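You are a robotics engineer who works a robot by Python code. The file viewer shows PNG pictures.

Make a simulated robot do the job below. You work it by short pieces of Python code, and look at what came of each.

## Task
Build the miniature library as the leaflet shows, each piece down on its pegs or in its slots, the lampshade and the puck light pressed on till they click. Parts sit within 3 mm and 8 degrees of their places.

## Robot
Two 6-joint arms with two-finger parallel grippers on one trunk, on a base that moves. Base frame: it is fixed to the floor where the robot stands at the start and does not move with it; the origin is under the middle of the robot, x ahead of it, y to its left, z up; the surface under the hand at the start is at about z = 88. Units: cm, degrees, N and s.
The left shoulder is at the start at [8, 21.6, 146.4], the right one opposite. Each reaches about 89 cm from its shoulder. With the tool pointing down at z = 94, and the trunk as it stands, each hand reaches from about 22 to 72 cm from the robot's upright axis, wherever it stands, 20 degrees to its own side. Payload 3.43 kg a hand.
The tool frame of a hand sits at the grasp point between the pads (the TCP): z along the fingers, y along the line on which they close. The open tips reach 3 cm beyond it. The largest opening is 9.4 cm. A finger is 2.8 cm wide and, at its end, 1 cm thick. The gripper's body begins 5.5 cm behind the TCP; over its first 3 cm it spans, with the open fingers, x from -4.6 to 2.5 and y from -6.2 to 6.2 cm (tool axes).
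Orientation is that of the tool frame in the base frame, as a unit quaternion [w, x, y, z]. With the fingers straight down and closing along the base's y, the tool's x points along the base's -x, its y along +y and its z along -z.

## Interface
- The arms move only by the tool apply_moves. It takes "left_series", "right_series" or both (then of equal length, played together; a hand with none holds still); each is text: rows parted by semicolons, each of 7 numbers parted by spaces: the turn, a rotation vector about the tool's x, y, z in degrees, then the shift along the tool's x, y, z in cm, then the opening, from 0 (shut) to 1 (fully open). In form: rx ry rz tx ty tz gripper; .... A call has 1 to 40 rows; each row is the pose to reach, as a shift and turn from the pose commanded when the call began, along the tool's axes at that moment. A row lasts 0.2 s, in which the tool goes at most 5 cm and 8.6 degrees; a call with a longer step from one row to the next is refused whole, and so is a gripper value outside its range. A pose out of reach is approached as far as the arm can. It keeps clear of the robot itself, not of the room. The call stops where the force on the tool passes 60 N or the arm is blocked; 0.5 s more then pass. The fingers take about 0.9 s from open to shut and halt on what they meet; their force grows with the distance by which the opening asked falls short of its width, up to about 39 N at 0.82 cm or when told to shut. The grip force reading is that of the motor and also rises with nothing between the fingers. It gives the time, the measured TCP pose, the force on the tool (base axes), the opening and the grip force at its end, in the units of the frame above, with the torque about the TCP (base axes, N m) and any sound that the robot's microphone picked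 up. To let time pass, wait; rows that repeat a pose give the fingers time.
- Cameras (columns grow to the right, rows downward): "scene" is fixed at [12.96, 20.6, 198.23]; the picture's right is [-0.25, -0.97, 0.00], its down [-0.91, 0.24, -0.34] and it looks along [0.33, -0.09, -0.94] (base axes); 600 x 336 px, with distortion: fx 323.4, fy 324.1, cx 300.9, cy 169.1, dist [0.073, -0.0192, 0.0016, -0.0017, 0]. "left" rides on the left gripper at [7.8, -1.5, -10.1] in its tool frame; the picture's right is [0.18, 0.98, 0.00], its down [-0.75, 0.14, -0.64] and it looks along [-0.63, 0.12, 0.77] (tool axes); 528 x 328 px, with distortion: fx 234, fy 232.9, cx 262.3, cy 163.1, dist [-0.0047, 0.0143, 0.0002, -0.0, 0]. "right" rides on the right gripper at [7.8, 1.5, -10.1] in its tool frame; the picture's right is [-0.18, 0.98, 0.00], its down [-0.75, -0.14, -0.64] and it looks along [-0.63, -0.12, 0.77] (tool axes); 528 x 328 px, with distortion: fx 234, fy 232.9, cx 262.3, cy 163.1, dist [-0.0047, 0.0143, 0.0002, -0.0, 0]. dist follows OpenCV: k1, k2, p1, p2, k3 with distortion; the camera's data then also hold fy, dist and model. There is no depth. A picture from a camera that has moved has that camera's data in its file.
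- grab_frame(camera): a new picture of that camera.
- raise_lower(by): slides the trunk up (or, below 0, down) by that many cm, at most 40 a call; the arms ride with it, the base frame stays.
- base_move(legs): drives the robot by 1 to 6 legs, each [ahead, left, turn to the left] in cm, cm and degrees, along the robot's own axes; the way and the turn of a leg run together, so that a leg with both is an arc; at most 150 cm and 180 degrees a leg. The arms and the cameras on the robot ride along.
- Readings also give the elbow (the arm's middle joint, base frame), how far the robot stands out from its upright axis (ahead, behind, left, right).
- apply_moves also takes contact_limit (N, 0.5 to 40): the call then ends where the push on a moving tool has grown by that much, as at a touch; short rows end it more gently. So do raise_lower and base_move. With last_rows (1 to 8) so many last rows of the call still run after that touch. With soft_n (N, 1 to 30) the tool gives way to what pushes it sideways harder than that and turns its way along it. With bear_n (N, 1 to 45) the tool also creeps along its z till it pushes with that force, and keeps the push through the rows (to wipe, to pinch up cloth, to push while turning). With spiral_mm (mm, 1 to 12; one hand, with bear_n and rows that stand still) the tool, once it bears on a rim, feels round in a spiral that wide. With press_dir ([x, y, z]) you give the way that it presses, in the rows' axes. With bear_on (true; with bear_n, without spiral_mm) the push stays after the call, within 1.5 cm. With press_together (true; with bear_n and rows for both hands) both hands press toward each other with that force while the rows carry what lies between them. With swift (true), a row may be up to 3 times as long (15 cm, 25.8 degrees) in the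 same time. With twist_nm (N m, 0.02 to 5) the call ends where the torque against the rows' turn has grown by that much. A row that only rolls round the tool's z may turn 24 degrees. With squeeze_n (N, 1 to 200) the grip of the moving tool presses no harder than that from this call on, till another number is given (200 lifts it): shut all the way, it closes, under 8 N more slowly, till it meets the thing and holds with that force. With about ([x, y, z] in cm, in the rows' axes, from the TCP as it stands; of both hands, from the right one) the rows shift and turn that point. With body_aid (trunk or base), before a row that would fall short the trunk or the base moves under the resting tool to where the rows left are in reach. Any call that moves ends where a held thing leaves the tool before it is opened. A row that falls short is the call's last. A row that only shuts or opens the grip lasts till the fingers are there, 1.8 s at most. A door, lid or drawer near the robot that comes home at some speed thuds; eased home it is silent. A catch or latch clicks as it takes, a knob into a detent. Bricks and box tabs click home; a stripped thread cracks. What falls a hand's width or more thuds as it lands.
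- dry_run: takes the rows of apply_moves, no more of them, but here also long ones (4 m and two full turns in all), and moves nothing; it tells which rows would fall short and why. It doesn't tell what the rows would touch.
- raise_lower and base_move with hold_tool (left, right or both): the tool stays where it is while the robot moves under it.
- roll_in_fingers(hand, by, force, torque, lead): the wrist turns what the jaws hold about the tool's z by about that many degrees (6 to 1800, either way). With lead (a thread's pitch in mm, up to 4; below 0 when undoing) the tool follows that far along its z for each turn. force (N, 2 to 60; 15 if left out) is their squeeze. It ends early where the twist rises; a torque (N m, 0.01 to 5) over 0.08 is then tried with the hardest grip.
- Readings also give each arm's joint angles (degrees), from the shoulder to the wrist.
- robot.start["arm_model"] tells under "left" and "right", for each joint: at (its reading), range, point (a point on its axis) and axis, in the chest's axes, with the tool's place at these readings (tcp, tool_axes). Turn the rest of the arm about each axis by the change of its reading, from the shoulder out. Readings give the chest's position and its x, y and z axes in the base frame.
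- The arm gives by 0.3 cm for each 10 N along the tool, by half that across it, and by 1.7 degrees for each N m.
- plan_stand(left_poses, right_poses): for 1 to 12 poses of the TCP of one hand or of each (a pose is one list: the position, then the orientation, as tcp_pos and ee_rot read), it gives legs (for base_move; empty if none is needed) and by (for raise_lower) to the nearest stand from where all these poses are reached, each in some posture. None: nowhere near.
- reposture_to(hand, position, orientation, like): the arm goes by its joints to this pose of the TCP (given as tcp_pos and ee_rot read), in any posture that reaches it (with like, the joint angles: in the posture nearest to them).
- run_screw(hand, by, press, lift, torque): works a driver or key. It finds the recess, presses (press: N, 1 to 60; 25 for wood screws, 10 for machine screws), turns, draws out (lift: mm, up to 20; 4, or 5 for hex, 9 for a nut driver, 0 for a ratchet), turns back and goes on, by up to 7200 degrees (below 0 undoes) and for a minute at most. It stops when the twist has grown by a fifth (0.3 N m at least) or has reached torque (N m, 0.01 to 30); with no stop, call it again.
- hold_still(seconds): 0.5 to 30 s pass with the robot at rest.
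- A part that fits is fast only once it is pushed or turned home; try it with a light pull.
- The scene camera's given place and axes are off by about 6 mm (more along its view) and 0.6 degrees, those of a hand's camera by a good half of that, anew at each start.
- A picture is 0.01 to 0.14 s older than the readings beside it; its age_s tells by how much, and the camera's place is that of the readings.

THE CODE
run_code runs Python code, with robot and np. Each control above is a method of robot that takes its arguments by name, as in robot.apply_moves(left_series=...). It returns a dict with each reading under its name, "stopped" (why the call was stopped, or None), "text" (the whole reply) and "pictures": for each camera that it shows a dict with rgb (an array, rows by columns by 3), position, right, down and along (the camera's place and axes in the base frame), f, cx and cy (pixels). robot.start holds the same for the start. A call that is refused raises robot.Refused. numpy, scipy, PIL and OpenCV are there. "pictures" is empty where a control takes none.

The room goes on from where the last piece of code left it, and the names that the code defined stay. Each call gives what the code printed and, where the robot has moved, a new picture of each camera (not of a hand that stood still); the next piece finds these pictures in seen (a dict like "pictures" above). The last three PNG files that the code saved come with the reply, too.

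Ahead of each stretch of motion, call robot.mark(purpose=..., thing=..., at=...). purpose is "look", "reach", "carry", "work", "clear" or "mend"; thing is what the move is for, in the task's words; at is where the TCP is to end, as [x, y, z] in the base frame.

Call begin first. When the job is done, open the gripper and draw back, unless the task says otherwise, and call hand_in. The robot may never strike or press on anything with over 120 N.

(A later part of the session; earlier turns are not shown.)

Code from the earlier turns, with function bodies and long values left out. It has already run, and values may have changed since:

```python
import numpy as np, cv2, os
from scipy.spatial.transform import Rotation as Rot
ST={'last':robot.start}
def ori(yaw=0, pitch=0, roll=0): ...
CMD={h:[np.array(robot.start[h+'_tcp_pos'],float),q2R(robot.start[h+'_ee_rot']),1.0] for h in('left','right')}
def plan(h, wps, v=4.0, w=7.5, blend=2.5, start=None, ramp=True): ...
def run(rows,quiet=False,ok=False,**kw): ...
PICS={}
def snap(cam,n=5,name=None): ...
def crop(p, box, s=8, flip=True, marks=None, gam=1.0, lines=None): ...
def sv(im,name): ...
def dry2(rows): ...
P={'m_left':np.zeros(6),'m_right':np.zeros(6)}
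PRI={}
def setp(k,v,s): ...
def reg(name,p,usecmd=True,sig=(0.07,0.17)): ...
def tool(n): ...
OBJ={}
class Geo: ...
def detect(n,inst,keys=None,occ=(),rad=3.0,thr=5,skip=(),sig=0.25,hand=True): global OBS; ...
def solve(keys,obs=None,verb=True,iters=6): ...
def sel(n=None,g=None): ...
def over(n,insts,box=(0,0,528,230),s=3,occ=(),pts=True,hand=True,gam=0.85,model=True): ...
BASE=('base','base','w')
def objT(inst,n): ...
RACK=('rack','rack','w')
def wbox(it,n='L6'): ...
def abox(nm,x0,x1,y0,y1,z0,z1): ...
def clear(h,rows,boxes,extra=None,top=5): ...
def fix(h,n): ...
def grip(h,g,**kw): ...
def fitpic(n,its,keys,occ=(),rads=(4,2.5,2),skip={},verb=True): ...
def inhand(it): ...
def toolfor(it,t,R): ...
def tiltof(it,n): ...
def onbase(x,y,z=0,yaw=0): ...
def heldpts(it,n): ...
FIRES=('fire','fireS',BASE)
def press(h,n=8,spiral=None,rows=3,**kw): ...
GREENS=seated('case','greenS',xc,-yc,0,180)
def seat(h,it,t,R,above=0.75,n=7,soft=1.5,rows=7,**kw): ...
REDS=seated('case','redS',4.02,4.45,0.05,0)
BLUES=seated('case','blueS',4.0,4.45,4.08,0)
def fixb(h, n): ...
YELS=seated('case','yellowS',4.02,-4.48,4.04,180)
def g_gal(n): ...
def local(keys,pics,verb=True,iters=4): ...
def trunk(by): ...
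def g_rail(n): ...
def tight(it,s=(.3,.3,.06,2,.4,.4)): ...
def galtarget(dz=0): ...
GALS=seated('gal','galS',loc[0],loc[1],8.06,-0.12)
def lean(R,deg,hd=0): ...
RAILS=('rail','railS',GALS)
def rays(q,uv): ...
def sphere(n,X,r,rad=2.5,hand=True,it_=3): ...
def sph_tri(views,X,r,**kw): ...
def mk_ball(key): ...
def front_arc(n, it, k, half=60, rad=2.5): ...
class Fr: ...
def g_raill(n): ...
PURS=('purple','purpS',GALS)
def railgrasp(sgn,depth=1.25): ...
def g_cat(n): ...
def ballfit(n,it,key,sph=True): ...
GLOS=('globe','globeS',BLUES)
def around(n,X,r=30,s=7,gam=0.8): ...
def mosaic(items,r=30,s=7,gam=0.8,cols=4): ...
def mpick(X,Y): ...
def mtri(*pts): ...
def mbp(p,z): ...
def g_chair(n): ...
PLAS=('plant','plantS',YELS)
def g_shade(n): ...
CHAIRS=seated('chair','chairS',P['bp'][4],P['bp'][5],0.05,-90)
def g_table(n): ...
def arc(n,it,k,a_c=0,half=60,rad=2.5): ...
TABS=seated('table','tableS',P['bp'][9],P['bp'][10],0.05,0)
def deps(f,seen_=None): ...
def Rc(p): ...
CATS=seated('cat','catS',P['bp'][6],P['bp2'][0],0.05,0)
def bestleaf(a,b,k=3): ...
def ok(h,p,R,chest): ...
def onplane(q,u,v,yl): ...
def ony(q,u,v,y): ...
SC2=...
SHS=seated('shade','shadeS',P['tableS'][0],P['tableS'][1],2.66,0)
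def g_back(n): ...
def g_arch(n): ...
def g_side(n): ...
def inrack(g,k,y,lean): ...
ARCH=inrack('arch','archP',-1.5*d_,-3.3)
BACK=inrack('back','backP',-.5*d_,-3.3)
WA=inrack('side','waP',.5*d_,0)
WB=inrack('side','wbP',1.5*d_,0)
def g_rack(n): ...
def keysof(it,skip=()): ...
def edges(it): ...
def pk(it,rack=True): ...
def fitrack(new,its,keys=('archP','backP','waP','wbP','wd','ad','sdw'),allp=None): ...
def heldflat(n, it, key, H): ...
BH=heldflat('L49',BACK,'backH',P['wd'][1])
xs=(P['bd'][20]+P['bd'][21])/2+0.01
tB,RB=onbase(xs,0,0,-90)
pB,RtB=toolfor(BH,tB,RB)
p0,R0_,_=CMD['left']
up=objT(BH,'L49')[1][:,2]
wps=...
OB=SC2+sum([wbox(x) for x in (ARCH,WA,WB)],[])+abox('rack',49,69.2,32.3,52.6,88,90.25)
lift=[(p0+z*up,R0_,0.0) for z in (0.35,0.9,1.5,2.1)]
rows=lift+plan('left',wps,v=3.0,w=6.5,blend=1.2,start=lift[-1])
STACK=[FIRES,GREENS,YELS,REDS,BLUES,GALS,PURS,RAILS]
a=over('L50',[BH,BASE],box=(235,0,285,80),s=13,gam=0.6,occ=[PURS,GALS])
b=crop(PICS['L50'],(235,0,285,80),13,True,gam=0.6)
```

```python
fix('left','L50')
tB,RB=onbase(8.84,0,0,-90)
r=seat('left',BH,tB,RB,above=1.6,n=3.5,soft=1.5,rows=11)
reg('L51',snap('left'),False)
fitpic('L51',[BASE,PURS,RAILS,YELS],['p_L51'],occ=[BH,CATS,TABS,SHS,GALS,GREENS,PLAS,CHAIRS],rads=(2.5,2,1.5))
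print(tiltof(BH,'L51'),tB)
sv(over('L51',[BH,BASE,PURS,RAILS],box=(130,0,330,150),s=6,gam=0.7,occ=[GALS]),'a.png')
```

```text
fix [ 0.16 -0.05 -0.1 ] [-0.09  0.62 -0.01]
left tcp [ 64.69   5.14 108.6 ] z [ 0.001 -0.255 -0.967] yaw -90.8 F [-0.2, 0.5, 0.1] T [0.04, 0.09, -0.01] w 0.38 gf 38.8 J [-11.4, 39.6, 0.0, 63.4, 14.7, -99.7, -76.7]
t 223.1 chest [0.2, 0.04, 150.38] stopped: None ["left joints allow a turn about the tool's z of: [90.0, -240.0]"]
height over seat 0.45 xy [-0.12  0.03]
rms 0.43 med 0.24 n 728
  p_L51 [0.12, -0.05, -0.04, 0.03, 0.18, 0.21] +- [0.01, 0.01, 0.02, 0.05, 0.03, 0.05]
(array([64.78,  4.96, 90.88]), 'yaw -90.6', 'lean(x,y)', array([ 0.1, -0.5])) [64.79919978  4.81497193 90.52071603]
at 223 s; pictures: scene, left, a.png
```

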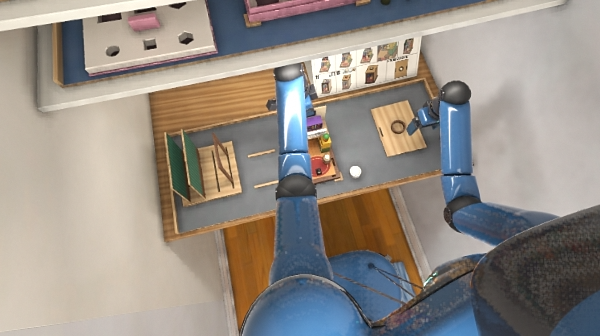

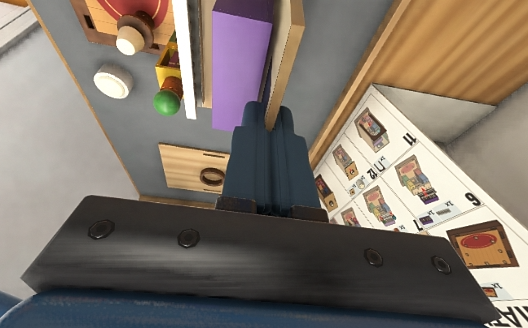

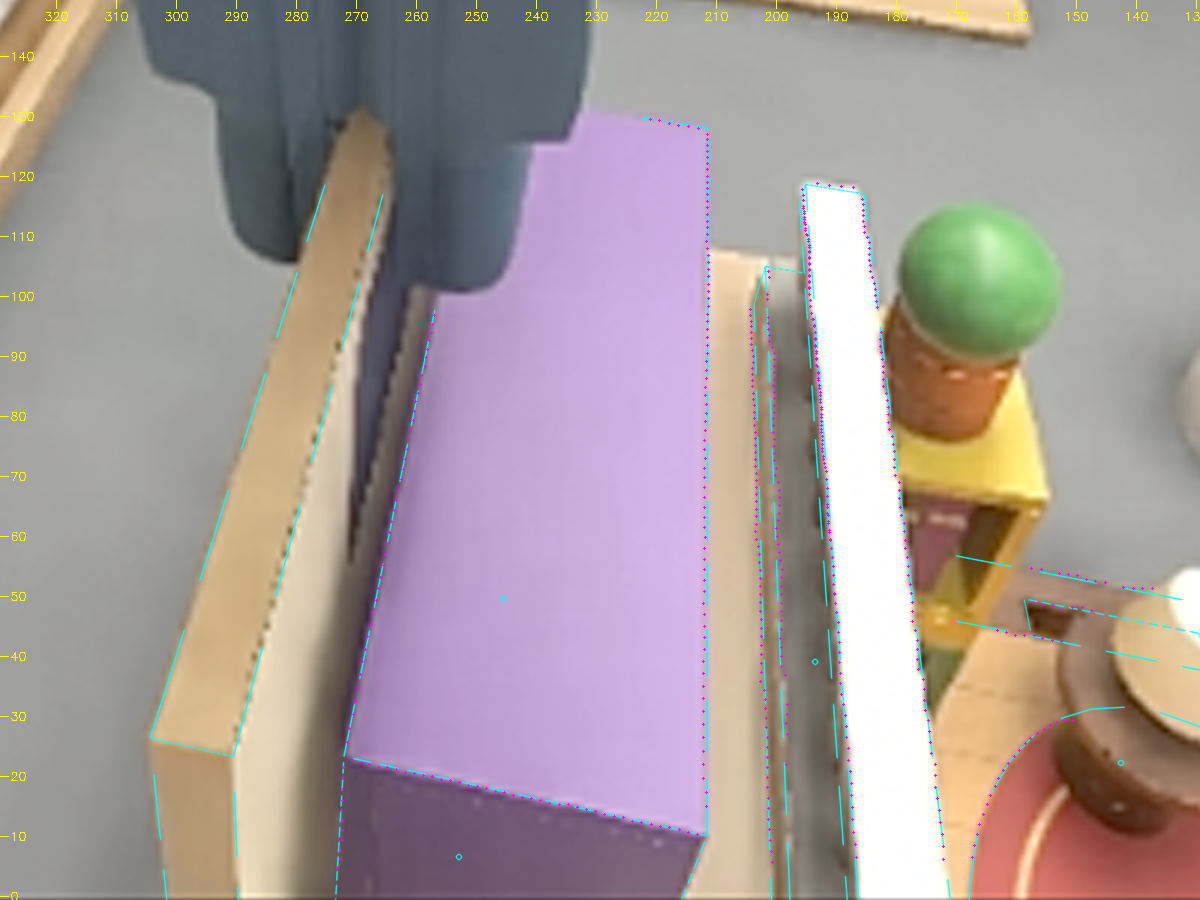

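```python
pB,RtB=toolfor(BH,tB,RB)
robot.mark(purpose='work',thing='back wall',at=[float(x) for x in pB])
r=press('left',5,rows=5,soft_n=1.5,press_dir=[float(x) for x in CMD['left'][1].inv().apply([0,0,-1.])])
reg('L52',snap('left'),False)
fitpic('L52',[BASE,PURS,RAILS,YELS],['p_L52'],occ=[BH,CATS,TABS,SHS,GALS,GREENS,PLAS,CHAIRS],rads=(2.5,2,1.5))
print(tiltof(BH,'L52'),tB)
sv(over('L52',[BH,BASE,PURS,RAILS],box=(130,0,330,150),s=6,gam=0.7,occ=[GALS]),'a.png')
```

```text
left tcp [ 64.76   5.17 108.11] z [ 0.001 -0.253 -0.968] yaw -90.8 F [-1.5, -0.6, 4.6] T [0.18, 0.12, -0.04] w 0.38 gf 38.6 J [-11.5, 39.7, 0.0, 62.7, 14.5, -99.1, -76.9]
t 224.3 chest [0.14, -0.12, 150.41] stopped: None ["left joints allow a turn about the tool's z of: [90.0, -250.0]"]
rms 0.43 med 0.24 n 733
  p_L52 [0.01, -0.06, 0.07, 0.01, 0.13, 0.09] +- [0.01, 0.01, 0.02, 0.05, 0.03, 0.05]
(array([64.79,  4.95, 90.58]), 'yaw -90.7', 'lean(x,y)', array([ 0. , -0.7])) [64.79919978  4.81497193 90.52071603]
at 224 s; pictures: scene, a.png
```

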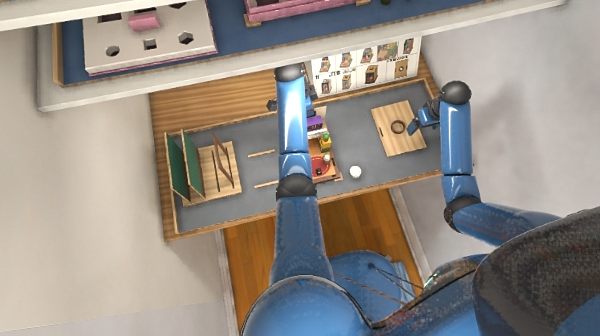

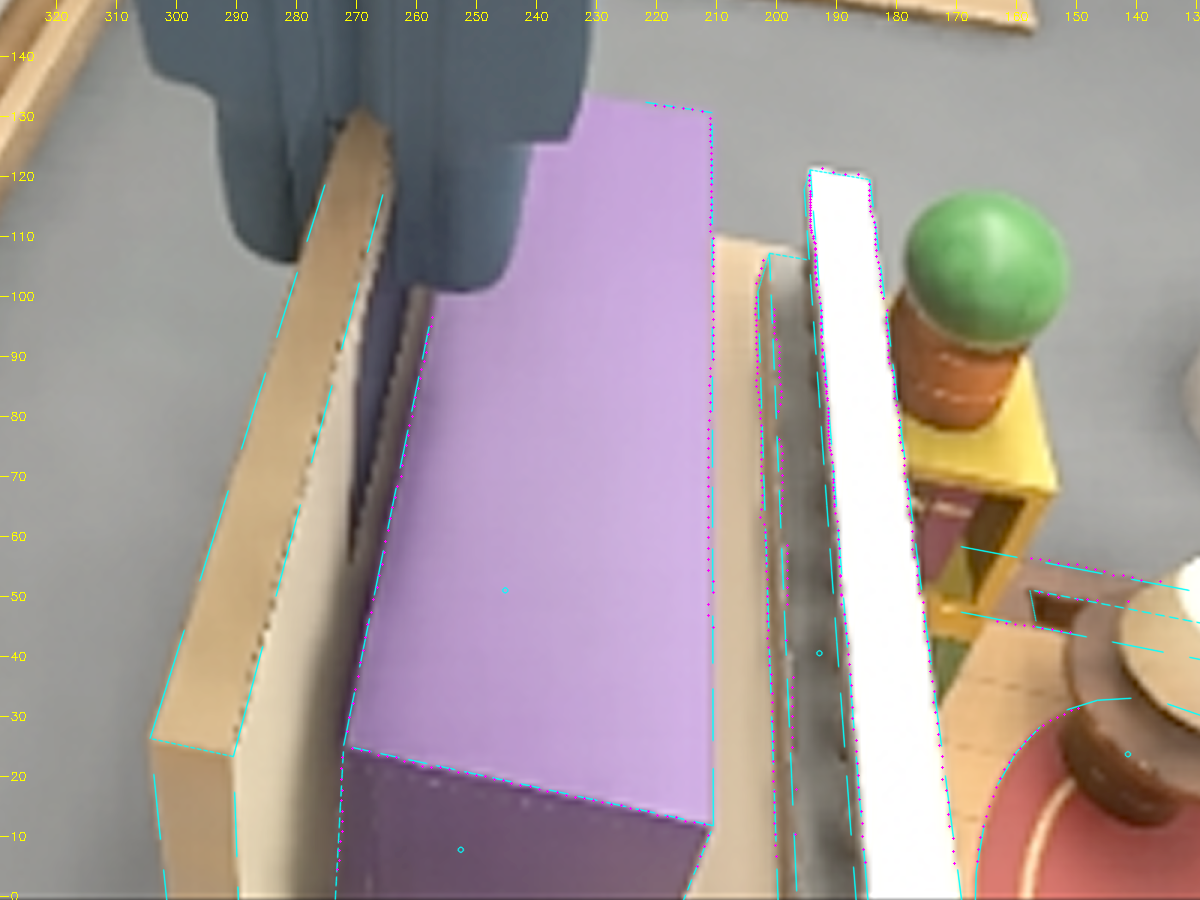

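```python
fixb('left','L52')
robot.mark(purpose='clear',thing='back wall',at=[64.8,5.2,112])
r=grip('left',0.18)
reg('L53',snap('left'),False)
BACKS=('back','backS',BASE); setp('backS',[8.84,0,0.08,-90,0,0],[.05,.1,.05,.5,2,.2])
fitpic('L53',[BASE,PURS,RAILS,YELS],['p_L53'],occ=[BACKS,CATS,TABS,SHS,GALS,GREENS,PLAS,CHAIRS],rads=(2.5,2,1.5))
for rad in (4,2,1.5):
    detect('L53',BACKS,keys=['bx01','bx11','by01','bz00','bz01'],rad=rad); solve(['backS'],sel(['L53'],['back']),verb=rad==1.5)
print(tiltof(BACKS,None))
sv(over('L53',[BACKS,PURS],box=(200,0,330,200),s=5,gam=0.7,occ=[GALS]),'a.png')
```

```text
fix [ 0.04 -0.12  0.1 ] [0.03 0.15 0.11]
left tcp [ 64.8    5.17 108.32] z [-0.001 -0.251 -0.968] yaw -90.9 F [0.4, -0.1, 0.1] T [-0.03, -0.03, 0.01] w 1.69 gf 0.0 J [-11.5, 39.8, 0.0, 62.7, 14.5, -99.2, -76.8]
t 226.5 chest [0.12, -0.01, 150.46] stopped: None ["left joints allow a turn about the tool's z of: [90.0, -240.0]"]
rms 0.41 med 0.21 n 720
  p_L53 [0.06, -0.08, -0.15, -0.04, 0.15, 0.17] +- [0.01, 0.01, 0.02, 0.05, 0.03, 0.05]
rms 0.32 med 0.20 n 174
  backS [8.85, 0.04, 0.08, -90.11, 0.36, 0.01] +- [0.04, 0.09, 0.05, 0.09, 0.28, 0.13]
(array([64.81,  4.85, 90.6 ]), 'yaw -90.8', 'lean(x,y)', array([ 0. , -0.4]))
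at 226 s; pictures: scene, left, a.png
```

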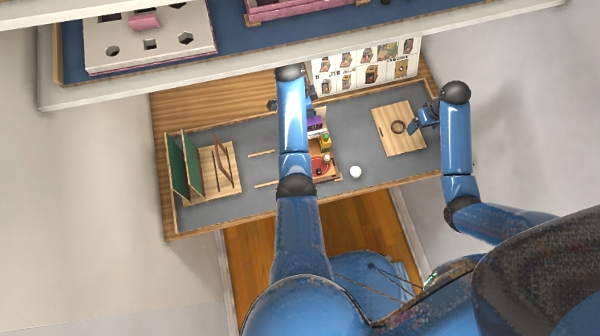

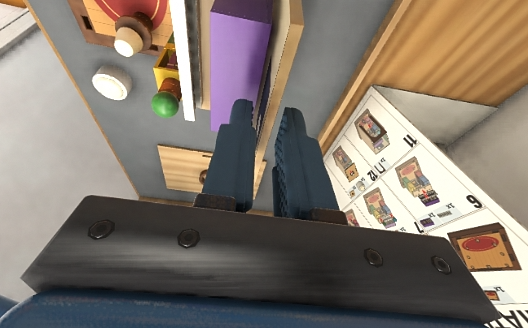

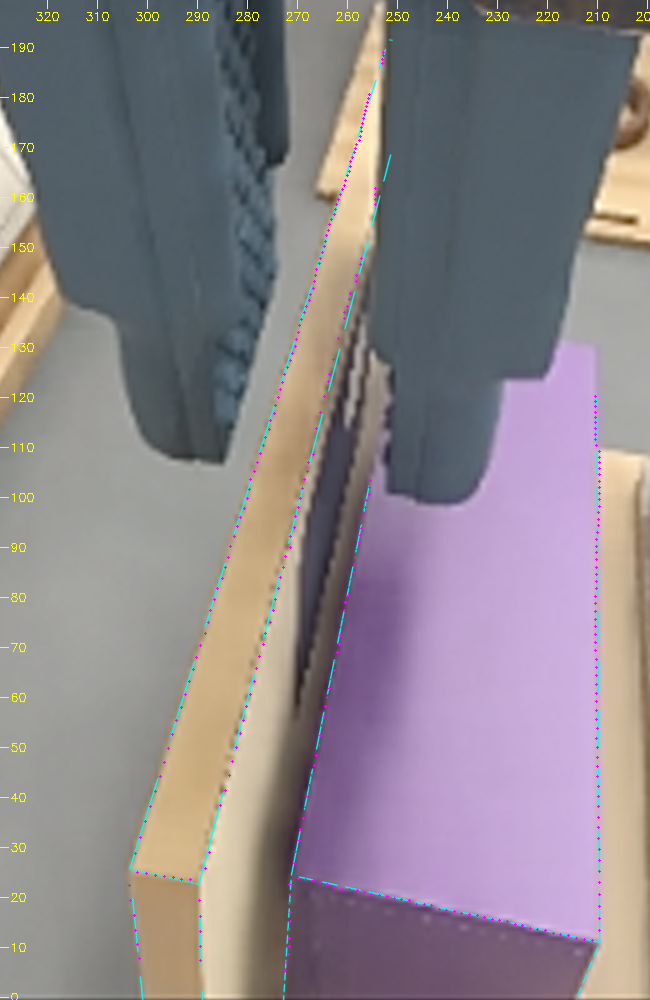

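```python
setp('backS',[8.85,0.0,0.08,-90,0,0],[.05,.1,.05,.5,.1,1])
def g_side(n):
    g=Geo();a,H,T,D,u,uh,x1,x2,tl=P['sdw']; g.box('b',-a,a,-T,T,0,H); g.box('u',-u,u,-T,T,H,H+uh); g.box('s',x1-tl,x1+tl,-T,T,-D,0); g.box('t',x2-tl,x2+tl,-T,T,-D,0); g.box('v',-u,u,-.08,.08,H+uh,H+uh+.4,False); return g
OBJ['side']=g_side; P['sdw'][6:8]=[-5.49,3.98]; PRI['sdw'][0][6:8]=[-5.49,3.98]
fix('left','L53')
ta,Ra=objT(WA,None); topA=ta+Ra@[0,0,P['sdw'][1]+0.96]
Rg=Rot.from_matrix(Ra)*ori(0,15); pg=topA-1.3*Rg.apply([0,0,1.]); hov=pg+[-0.6,0,3.2]; print(pg,hov)
p0,R0_,_=CMD['left']
wps=[(p0+[0,0.5,3.8],R0_,0.18),(np.array([64,20,112.3]),ori(-50,15),0.22),(np.array([60,36,112.4]),ori(-8,15),0.26),(hov,Rg,0.26)]
rows=plan('left',wps,v=3.6,blend=1.5); print(len(rows),dry2({'left':rows}))
OB=SC2+sum([wbox(x) for x in (ARCH,WA,WB,BACKS)],[])
clear('left',rows,OB,top=8); print([np.round(r_[0],1).tolist() for r_ in rows[:5]])
```

```text
fix [ 0.06 -0.02  0.17] [ 0.    0.08 -0.01]
[ 58.74730954  45.05642575 109.01149197] [ 58.14730954  45.05642575 112.21149197]
17 True
[('tip-', 'backS', 0.55), ('tip+', 'backS', 0.66), ('fing-', 'backS', 0.99), ('fing+', 'backS', 1.05), ('tip+', 'waP', 1.24), ('tip-', 'waP', 1.68), ('wrist', 'shelf', 2.28), ('tip-', 'archP', 2.58)]
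[[64.9, 5.2, 109.3], [64.8, 5.8, 111.7], [64.7, 8.1, 112.1], [64.6, 10.7, 112.1], [64.4, 13.3, 112.2]]
at 226 s; pictures: scene
```

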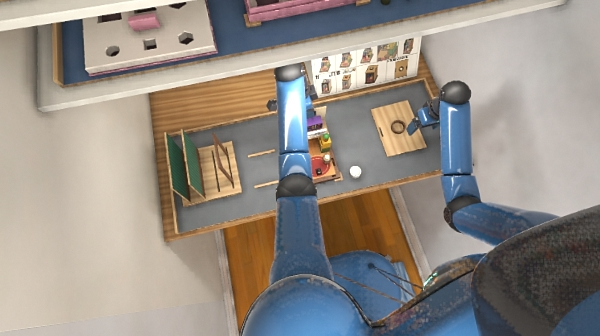

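```python
lift=[(p0+[0,0,z],R0_,0.18) for z in (0.6,1.5,2.6)]
rows=lift+plan('left',wps,v=3.6,blend=1.5,start=lift[-1]); assert dry2({'left':rows})
robot.mark(purpose='reach',thing='left side wall',at=[float(x) for x in hov])
r=run({'left':rows})
reg('L54',snap('left'),False)
ST['rk4']=False
ns=['L54','L48','L47','L46','L45','L38','L39','L10','L11','L6','L7']
fitrack(['L54'],[ARCH,WA,WB],keys=('archP','waP','wbP','ad','sdw'),allp=['L54','L48','L47'])
sv(over('L54',[RACK,ARCH,WA,WB],box=(130,0,430,220),s=4.6,gam=0.9),'a.png')
```

```text
left tcp [ 58.08  45.19 111.88] z [ 0.267 -0.011 -0.964] yaw -1.2 F [-0.4, -0.6, -0.5] T [-0.02, -0.02, 0.0] w 2.51 gf 0.0 J [28.1, 28.5, 0.0, 88.7, 8.2, -103.6, -26.5]
t 230.7 chest [0.12, -0.02, 150.46] stopped: None ["left joints allow a turn about the tool's z of: [140.0, -190.0]"]
rms 0.37 med 0.17 n 6071
  archP [-0.08, -7.48, -0.06, 0.01, -2.99, 0.03] +- [0.0, 0.01, 0.16, 0.02, 0.02, 0.03]
  waP [0.03, 2.48, 0.0, -0.13, -0.37, -0.22] +- [0.02, 0.01, 0.01, 0.03, 0.04, 0.06]
  wbP [0.03, 7.55, 0.0, -0.04, -0.31, -0.18] +- [0.02, 0.01, 0.01, 0.06, 0.06, 0.07]
  ad [6.09, 16.39, 0.24, 1.2, 1.62, 2.0, 4.5, 5.7] +- [0.0, 0.16, 0.0, 0.3, 0.01, 0.01, 0.1, 0.1]
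  sdw [9.28, 16.57, 0.25, 1.2, 2.03, 0.56, -5.49, 3.98, 1.5] +- [0.02, 0.02, 0.0, 0.3, 0.01, 0.01, 0.1, 0.1, 0.1]
  p_L54 [-0.13, 0.12, 0.01, -0.17, -0.17, -0.06] +- [0.01, 0.01, 0.02, 0.03, 0.04, 0.04]
  p_L48 [-0.09, -0.01, 0.08, 0.05, -0.33, -0.05] +- [0.01, 0.0, 0.01, 0.03, 0.04, 0.03]
  p_L47 [-0.1, 0.05, -0.01, 0.06, -0.24, -0.1] +- [0.01, 0.01, 0.02, 0.03, 0.04, 0.04]
at 231 s; pictures: scene, left, a.png
```

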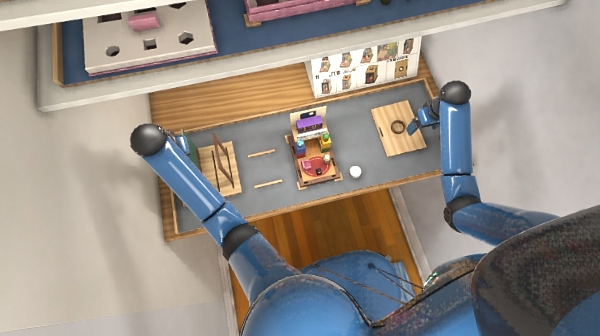

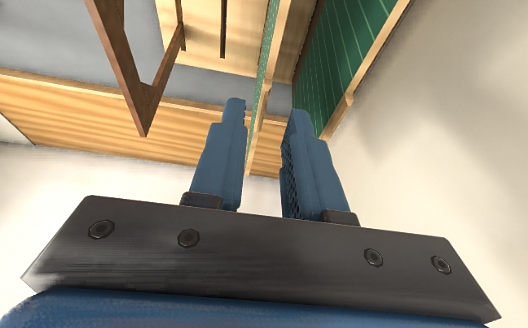

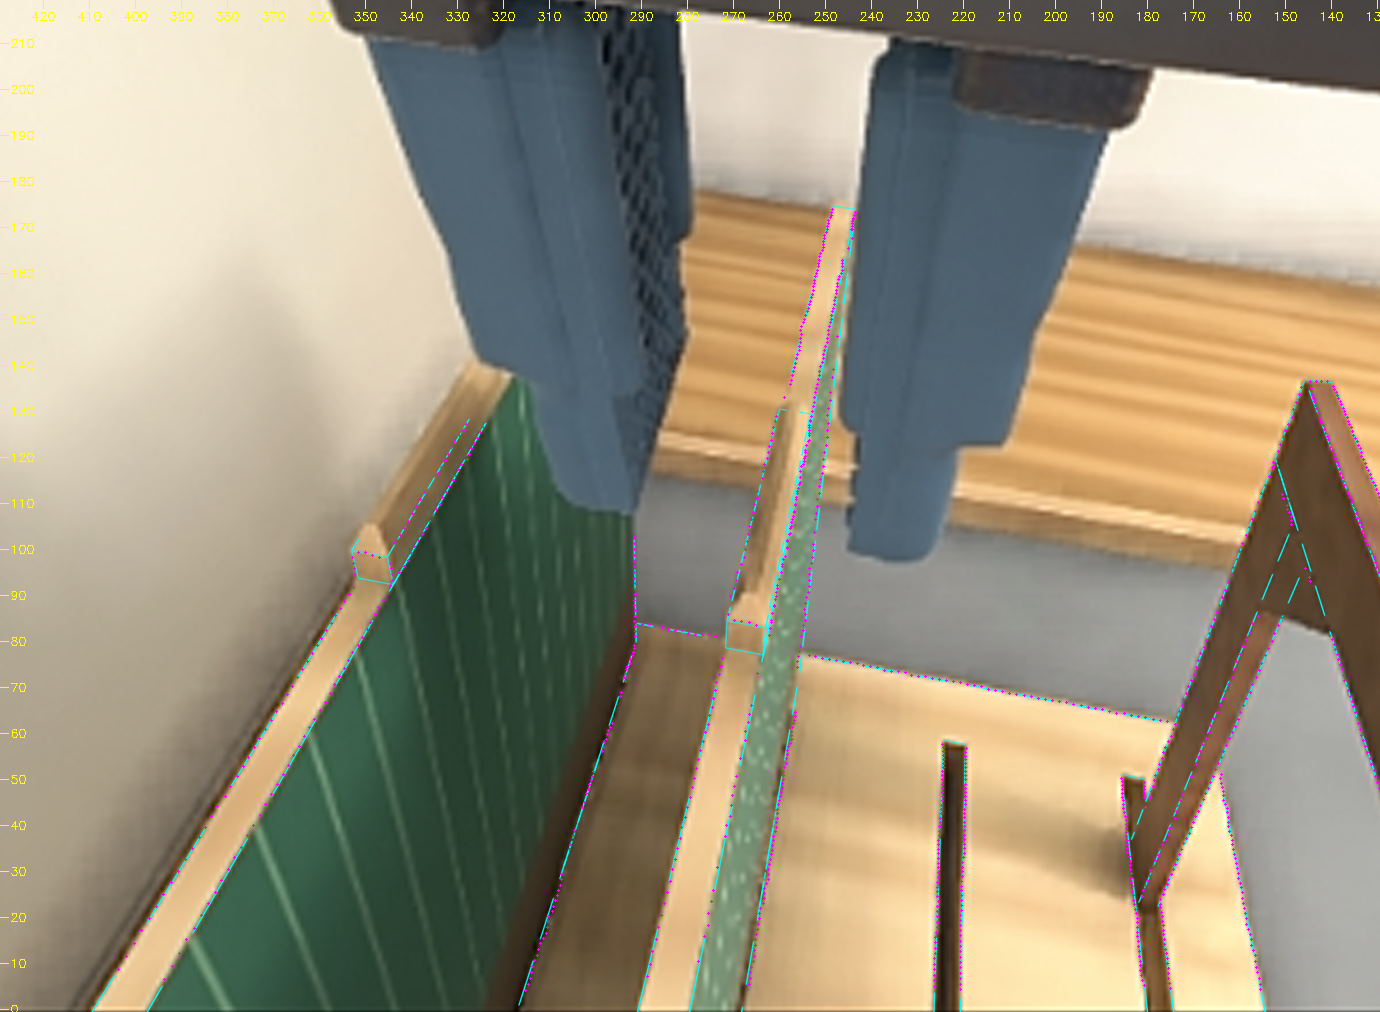

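```python
for k in ('waP','wbP'):
    PRI[k]=(PRI[k][0],np.array([.3,.06,.01,.4,.05,.02])); P[k][4:]=0
solve(['archP','waP','wbP','ad','sdw','rack','p_L54','p_L48','p_L47','p_L49'],sel(ns+['L49'],['arch','side'])+sel(None,['rack']),iters=4)
ta,Ra=objT(WA,None); topA=ta+Ra@[0,0,P['sdw'][1]+0.96]
Rg=Rot.from_matrix(Ra)*ori(0,15); pg=topA-1.25*Rg.apply([0,0,1.]); print(pg)
fix('left','L54')
rows=plan('left',[(pg+[-0.2,0,1.6],Rg,0.2),(pg,Rg,0.18)],v=1.4,blend=0.8)
clear('left',rows,sum([wbox(x) for x in (ARCH,WA,WB)],[]),top=4); assert dry2({'left':rows})
```

```text
rms 0.34 med 0.17 n 9394
  archP [-0.09, -7.47, -0.06, -0.02, -2.9, 0.18] +- [0.0, 0.01, 0.16, 0.02, 0.03, 0.04]
  waP [-0.07, 2.5, 0.0, -0.15, -0.12, -0.01] +- [0.02, 0.01, 0.01, 0.03, 0.03, 0.02]
  wbP [-0.06, 7.53, 0.01, 0.02, -0.07, -0.0] +- [0.02, 0.01, 0.01, 0.05, 0.04, 0.02]
  ad [6.09, 16.4, 0.24, 1.2, 1.62, 1.99, 4.5, 5.7] +- [0.0, 0.16, 0.0, 0.3, 0.01, 0.01, 0.1, 0.1]
  sdw [9.36, 16.69, 0.24, 1.2, 2.02, 0.55, -5.49, 3.98, 1.5] +- [0.02, 0.02, 0.0, 0.3, 0.0, 0.0, 0.1, 0.1, 0.1]
  rack [59.11, 42.46, 90.24, -0.76] +- [0.0, 0.0, 0.0, 0.01]
  p_L54 [-0.06, 0.07, 0.02, -0.05, -0.04, -0.06] +- [0.01, 0.01, 0.01, 0.03, 0.05, 0.04]
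  p_L48 [-0.05, -0.02, 0.13, 0.13, -0.17, -0.08] +- [0.01, 0.01, 0.01, 0.03, 0.05, 0.04]
  p_L47 [-0.02, 0.03, 0.02, 0.1, -0.05, -0.04] +- [0.02, 0.01, 0.01, 0.04, 0.06, 0.05]
  p_L49 [-0.08, -0.07, 0.1, 0.08, -0.06, -0.15] +- [0.01, 0.01, 0.01, 0.03, 0.04, 0.04]
[ 58.74658144  44.99955268 109.09238039]
fix [-0.12  0.19 -0.33] [-0.01 -0.35 -0.31]
[('tip-', 'waP', 0.6), ('tip+', 'waP', 0.6), ('fing+', 'waP', 0.61), ('fing-', 'waP', 0.61)]
at 231 s; pictures: scene
```

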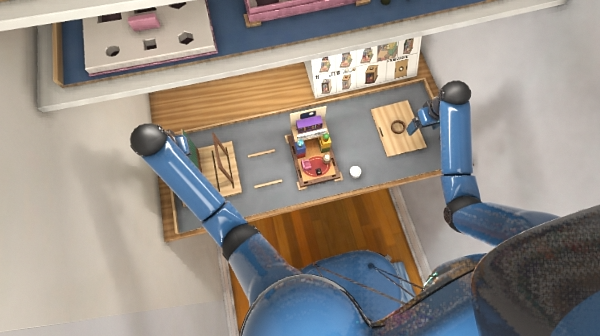

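```python
robot.mark(purpose='reach',thing='left side wall',at=[float(x) for x in pg])
r=run({'left':rows},contact_limit=5)
reg('L55',snap('left'),False)
r=grip('left',0.0,squeeze_n=30)
reg('L56',snap('left'),False)
def fitR(n,its,occ=()):
    for rad in (2.5,1.5):
        detect(n,RACK,occ=list(its)+list(occ),rad=rad)
        for it in its: detect(n,it,keys=pk(it),occ=[x for x in list(its)+list(occ) if x is not it],rad=rad)
        solve(['p_'+n],sel([n]),verb=rad==1.5)
fitR('L55',[ARCH,WA,WB]); fitR('L56',[ARCH,WB],[WA])
sv(np.hstack([over(n,[RACK,ARCH,WA,WB],box=(220,0,340,200),s=5.5,gam=0.9) for n in ('L55','L56')]),'a.png')
```

```text
left tcp [ 58.75  44.86 109.23] z [ 0.26  -0.007 -0.966] yaw -0.6 F [0.5, 0.3, 0.0] T [0.04, 0.04, -0.01] w 1.8 gf 0.1 J [27.1, 28.0, 0.0, 84.5, 7.4, -99.2, -25.9]
t 232.5 chest [0.11, -0.0, 150.46] stopped: None ["left joints allow a turn about the tool's z of: [140.0, -190.0]"]
left tcp [ 58.73  44.9  109.2 ] z [ 0.258 -0.007 -0.966] yaw -0.6 F [-0.1, 1.6, 0.0] T [0.01, 0.0, 0.0] w 0.45 gf 39.3 J [27.1, 28.0, 0.0, 84.4, 7.3, -99.2, -25.9]
t 233.4 chest [0.08, -0.0, 150.46] stopped: None ["left joints allow a turn about the tool's z of: [140.0, -190.0]"]
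rms 0.29 med 0.15 n 1363
  p_L55 [-0.05, 0.02, 0.01, 0.03, -0.07, -0.09] +- [0.01, 0.0, 0.0, 0.02, 0.04, 0.03]
rms 0.23 med 0.12 n 1094
  p_L56 [-0.05, 0.03, 0.01, 0.05, -0.05, -0.07] +- [0.01, 0.0, 0.0, 0.02, 0.04, 0.03]
at 233 s; pictures: scene, left, a.png
```

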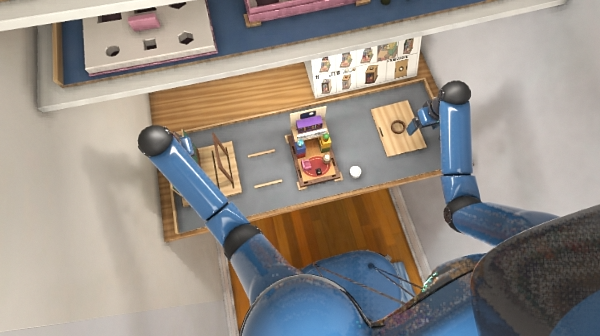

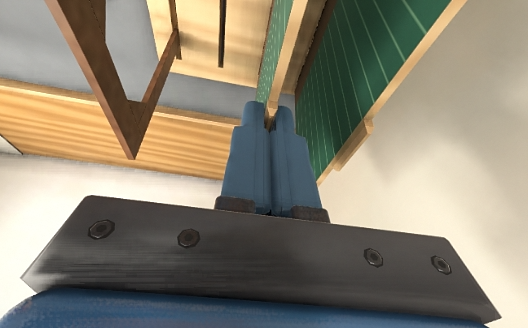

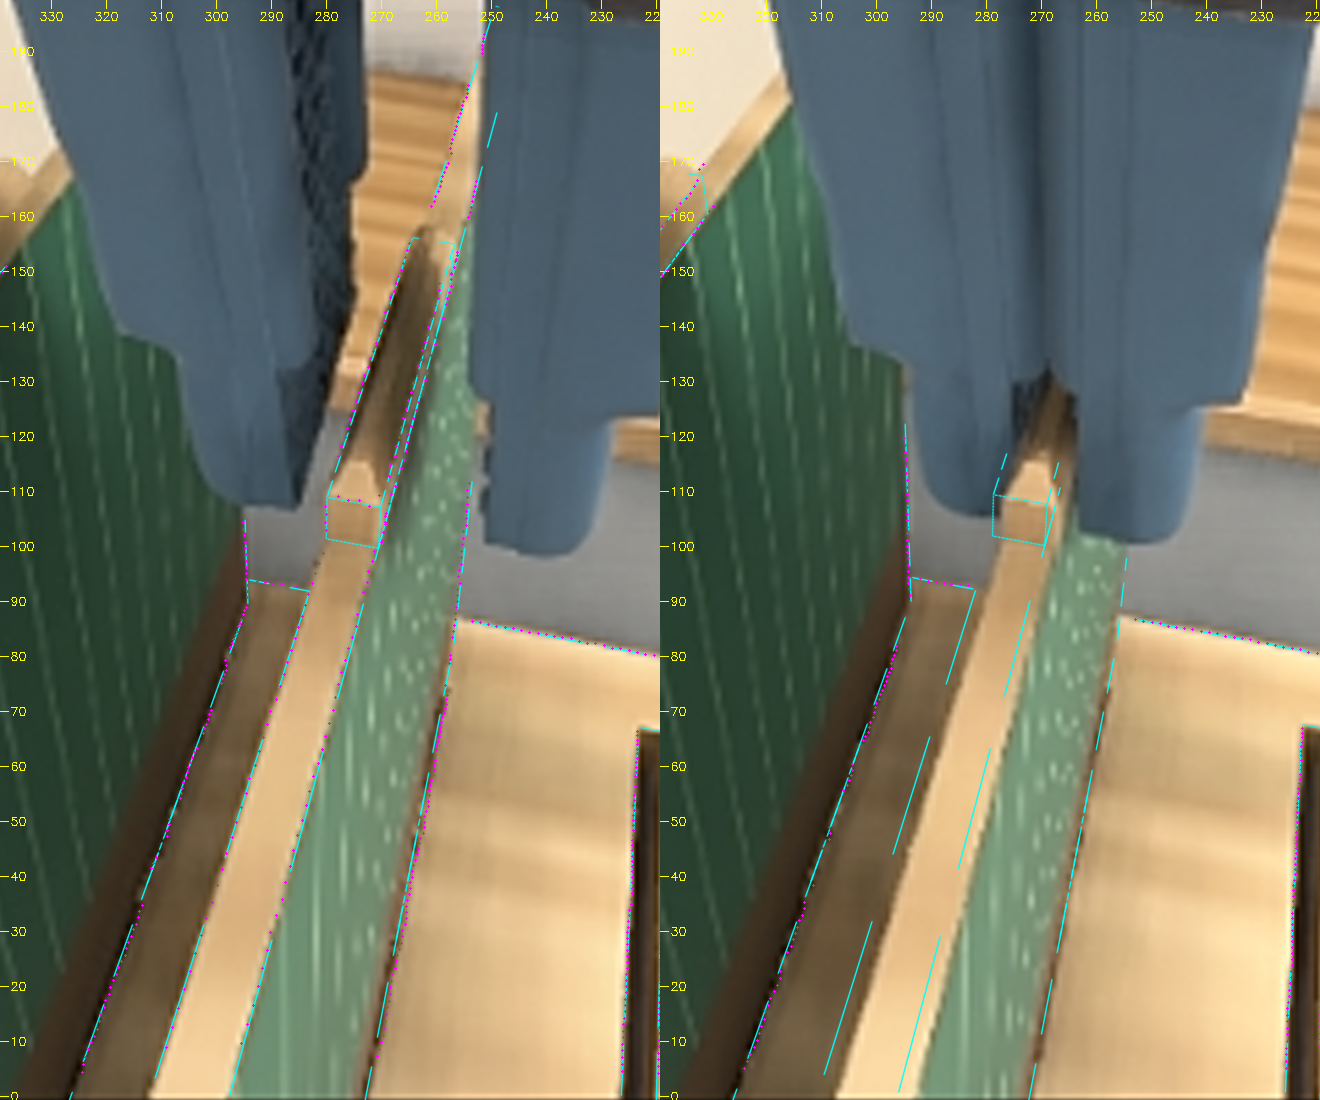

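```python
AH=heldflat('L56',WA,'waH',P['sdw'][1]); print(inhand(AH)[0])
fix('left','L56')
yS=(P['bd'][6]+P['bd'][7])/2; xL=(P['bd'][8]+P['bd'][9]+P['bd'][10]+P['bd'][11])/4; xR=P['bd'][12:16].mean(); xc=(xL+xR)/2; print(yS,xL,xR,xc)
tW,RW=onbase(xc,yS,0,0); pW,RtW=toolfor(AH,tW,RW); print(pW)
p0,R0_,_=CMD['left']
lift=[(p0+[0,0,z],R0_,0.0) for z in (0.35,0.9,1.5,2.1)]
wps=[(p0+[0.6,0,2.35],None,None),(np.array([68,42.5,111.5]),ori(-0.8,15),None),(np.array([75.6,39.2,111.5]),ori(-0.8,15),None),(np.array([75.6,31.5,111.5]),ori(-0.8,15),None),(np.array([58,18,111.5]),RtW,None),(pW+[0,1.8,1.9],RtW,None)]
rows=lift+plan('left',wps,v=3.2,w=7,blend=2.0,start=lift[-1]); print(len(rows),dry2({'left':rows}))
OB=SC2+sum([wbox(x) for x in (ARCH,WB,BACKS)],[])+abox('rack',49,69.2,32.3,52.6,88,90.25)
clear('left',rows[4:],OB,heldpts(AH,'L56'),top=8)
```

```text
off plane: top 0.10 tilt [-0.23 -0.11]
[ 4.55459569  0.         18.3551951 ]
fix [-0.04 -0.1   0.05] [-0.11 -0.02  0.23]
6.356169630726262 -1.1384796713867216 0.3653577536068564 -0.3865609588899326
[ 55.28785533  11.28075047 109.42915577]
23 True
[('held', 'rim', 0.89), ('held', 'base', 0.94), ('held', 'rack', 1.14), ('held', 'archP', 1.55), ('held', 'backS', 1.81), ('held', 'galS', 1.95), ('held', 'redS', 1.96), ('held', 'blueS', 1.98)]
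at 233 s; pictures: scene
```

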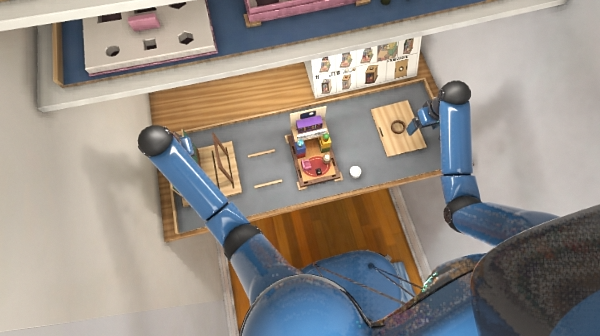

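```python
wps=[(p0+[0.6,0,2.4],None,None),(np.array([68,42.8,111.6]),ori(-0.8,15),None),(np.array([75.7,39.8,111.6]),ori(-0.8,15),None),(np.array([75.7,31.0,111.6]),ori(-0.8,15),None),(np.array([58,18,111.6]),RtW,None),(pW+[0,1.8,1.95],RtW,None)]
rows=lift+plan('left',wps,v=2.8,w=7,blend=2.0,start=lift[-1]); print(len(rows)); assert dry2({'left':rows})
robot.mark(purpose='carry',thing='left side wall',at=[float(x) for x in pW])
r=run({'left':rows})
reg('L57',snap('left'),False)
sv(over('L57',[AH,BASE,BACKS]+STACK,box=(100,0,380,200),s=5,gam=0.8),'a.png')
```

```text
26
left tcp [ 55.39  13.16 111.26] z [ 0.26  -0.004 -0.966] yaw -0.7 F [0.0, -0.6, -0.8] T [-0.01, 0.01, 0.02] w 0.44 gf 38.8 J [-11.4, 17.1, 0.0, 106.1, -2.9, -108.4, 9.3]
t 239.1 chest [0.12, 0.01, 150.46] stopped: None ["left joints allow a turn about the tool's z of: [180.0, -160.0]"]
at 239 s; pictures: scene, left, a.png
```

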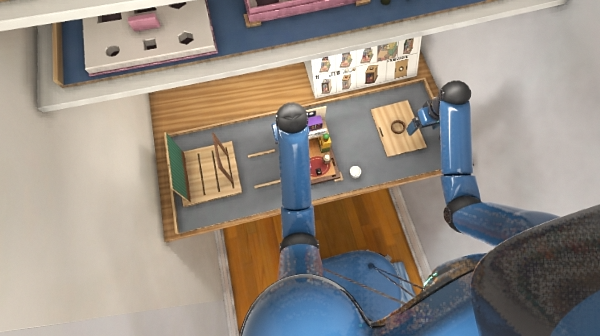

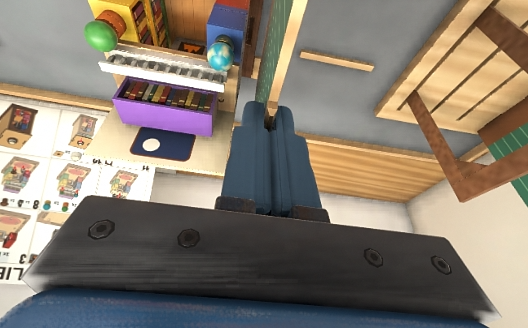

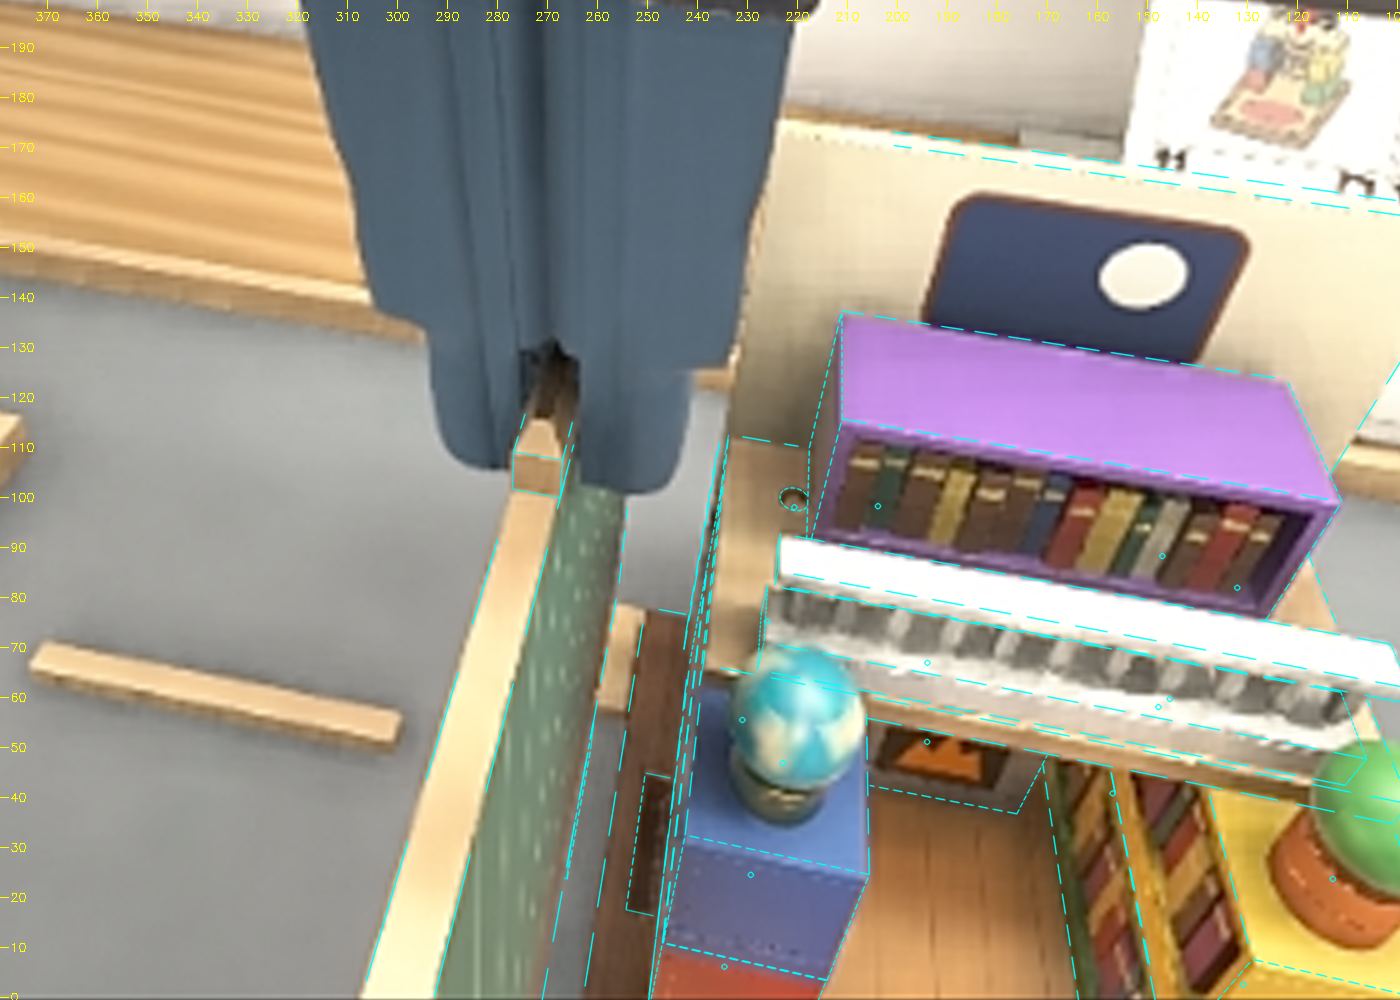

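```python
OCC2=[CATS,TABS,SHS,GALS,GREENS,PLAS,GLOS,CHAIRS,FIRES,BACKS]
for rad in (2,1.5):
    detect('L57',AH,keys=[k for k in edges(AH) if k[0] in 'bu' and k not in('ux00','ux10','uy00','uy10')],rad=rad); solve(['waH'],sel(['L57'],['side']),verb=rad==1.5)
fitpic('L57',[BASE,PURS,BLUES,REDS,YELS,RACK],['p_L57'],occ=[AH,RAILS,ARCH,WB]+OCC2,rads=(2.5,2,1.5))
for rad in (2,1.5):
    detect('L57',BACKS,keys=['bx01','bx11','bz00','bz10'],occ=[PURS,GALS,RAILS,BLUES,REDS,YELS,GREENS,AH],rad=rad); solve(['backS'],sel(['L57','L53'],['back']),verb=rad==1.5)
print(tiltof(AH,'L57'),tW,tiltof(BACKS,None))
sv(over('L57',[AH,BASE,BACKS],box=(225,0,290,120),s=9,gam=0.6,occ=STACK),'a.png')
```

```text
rms 0.27 med 0.20 n 171
  waH [0.33, 0.06, -18.89, -0.03, 0.22, -0.03] +- [0.07, 0.02, 0.06, 0.1, 0.08, 0.2]
rms 0.41 med 0.20 n 1341
  p_L57 [0.13, -0.06, 0.02, 0.12, 0.12, -0.04] +- [0.02, 0.01, 0.01, 0.02, 0.06, 0.04]
rms 0.38 med 0.28 n 345
  backS [8.94, -0.07, 0.1, -89.96, 0.0, -0.23] +- [0.04, 0.02, 0.01, 0.06, 0.05, 0.15]
(array([55.77, 13.23, 92.37]), 'yaw -0.7', 'lean(x,y)', array([ 0.1, -0.4])) [55.64621067 11.27663655 90.52071603] (array([64.9 ,  4.75, 90.62]), 'yaw -90.6', 'lean(x,y)', array([-0.2,  0. ]))
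at 239 s; pictures: a.png
```

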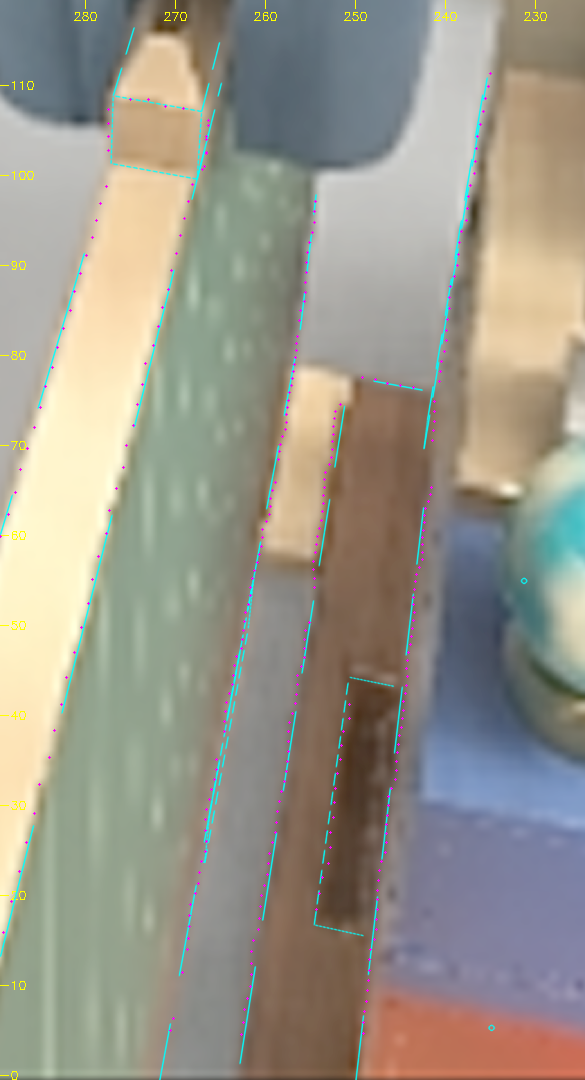

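```python
fix('left','L57')
tW,RW=onbase(xc,yS+0.01,0,0)
r=seat('left',AH,tW,RW,above=1.55,n=3.8,soft=1.5,rows=16)
reg('L58',snap('left'),False)
fitpic('L58',[BASE,PURS,BLUES,REDS,YELS,RACK],['p_L58'],occ=[AH,RAILS,ARCH,WB]+OCC2,rads=(2.5,2,1.5))
print(tiltof(AH,'L58'),tW)
sv(over('L58',[AH,BASE,BACKS,PURS],box=(130,0,350,200),s=5.5,gam=0.7,occ=STACK),'a.png')
```

```text
fix [ 0.2   0.05 -0.12] [ 0.14  0.15 -0.05]
left tcp [ 55.24  11.24 109.4 ] z [ 0.262 -0.004 -0.965] yaw -0.7 F [2.2, 0.9, 4.2] T [0.06, 0.17, -0.04] w 0.44 gf 39.0 J [-13.9, 16.2, 0.0, 103.3, -3.4, -104.7, 11.7]
t 243.7 chest [0.07, -0.02, 150.47] stopped: None ["left joints allow a turn about the tool's z of: [180.0, -160.0]"]
height over seat -0.01 xy [-0.09 -0.06]
rms 0.31 med 0.24 n 999
  p_L58 [0.13, -0.02, -0.07, 0.03, 0.03, -0.03] +- [0.02, 0.01, 0.01, 0.02, 0.06, 0.03]
(array([55.75, 11.27, 90.35]), 'yaw -0.8', 'lean(x,y)', array([-0.1, -0.2])) [55.64632546 11.2866359  90.52071603]
at 244 s; pictures: scene, left, a.png
```

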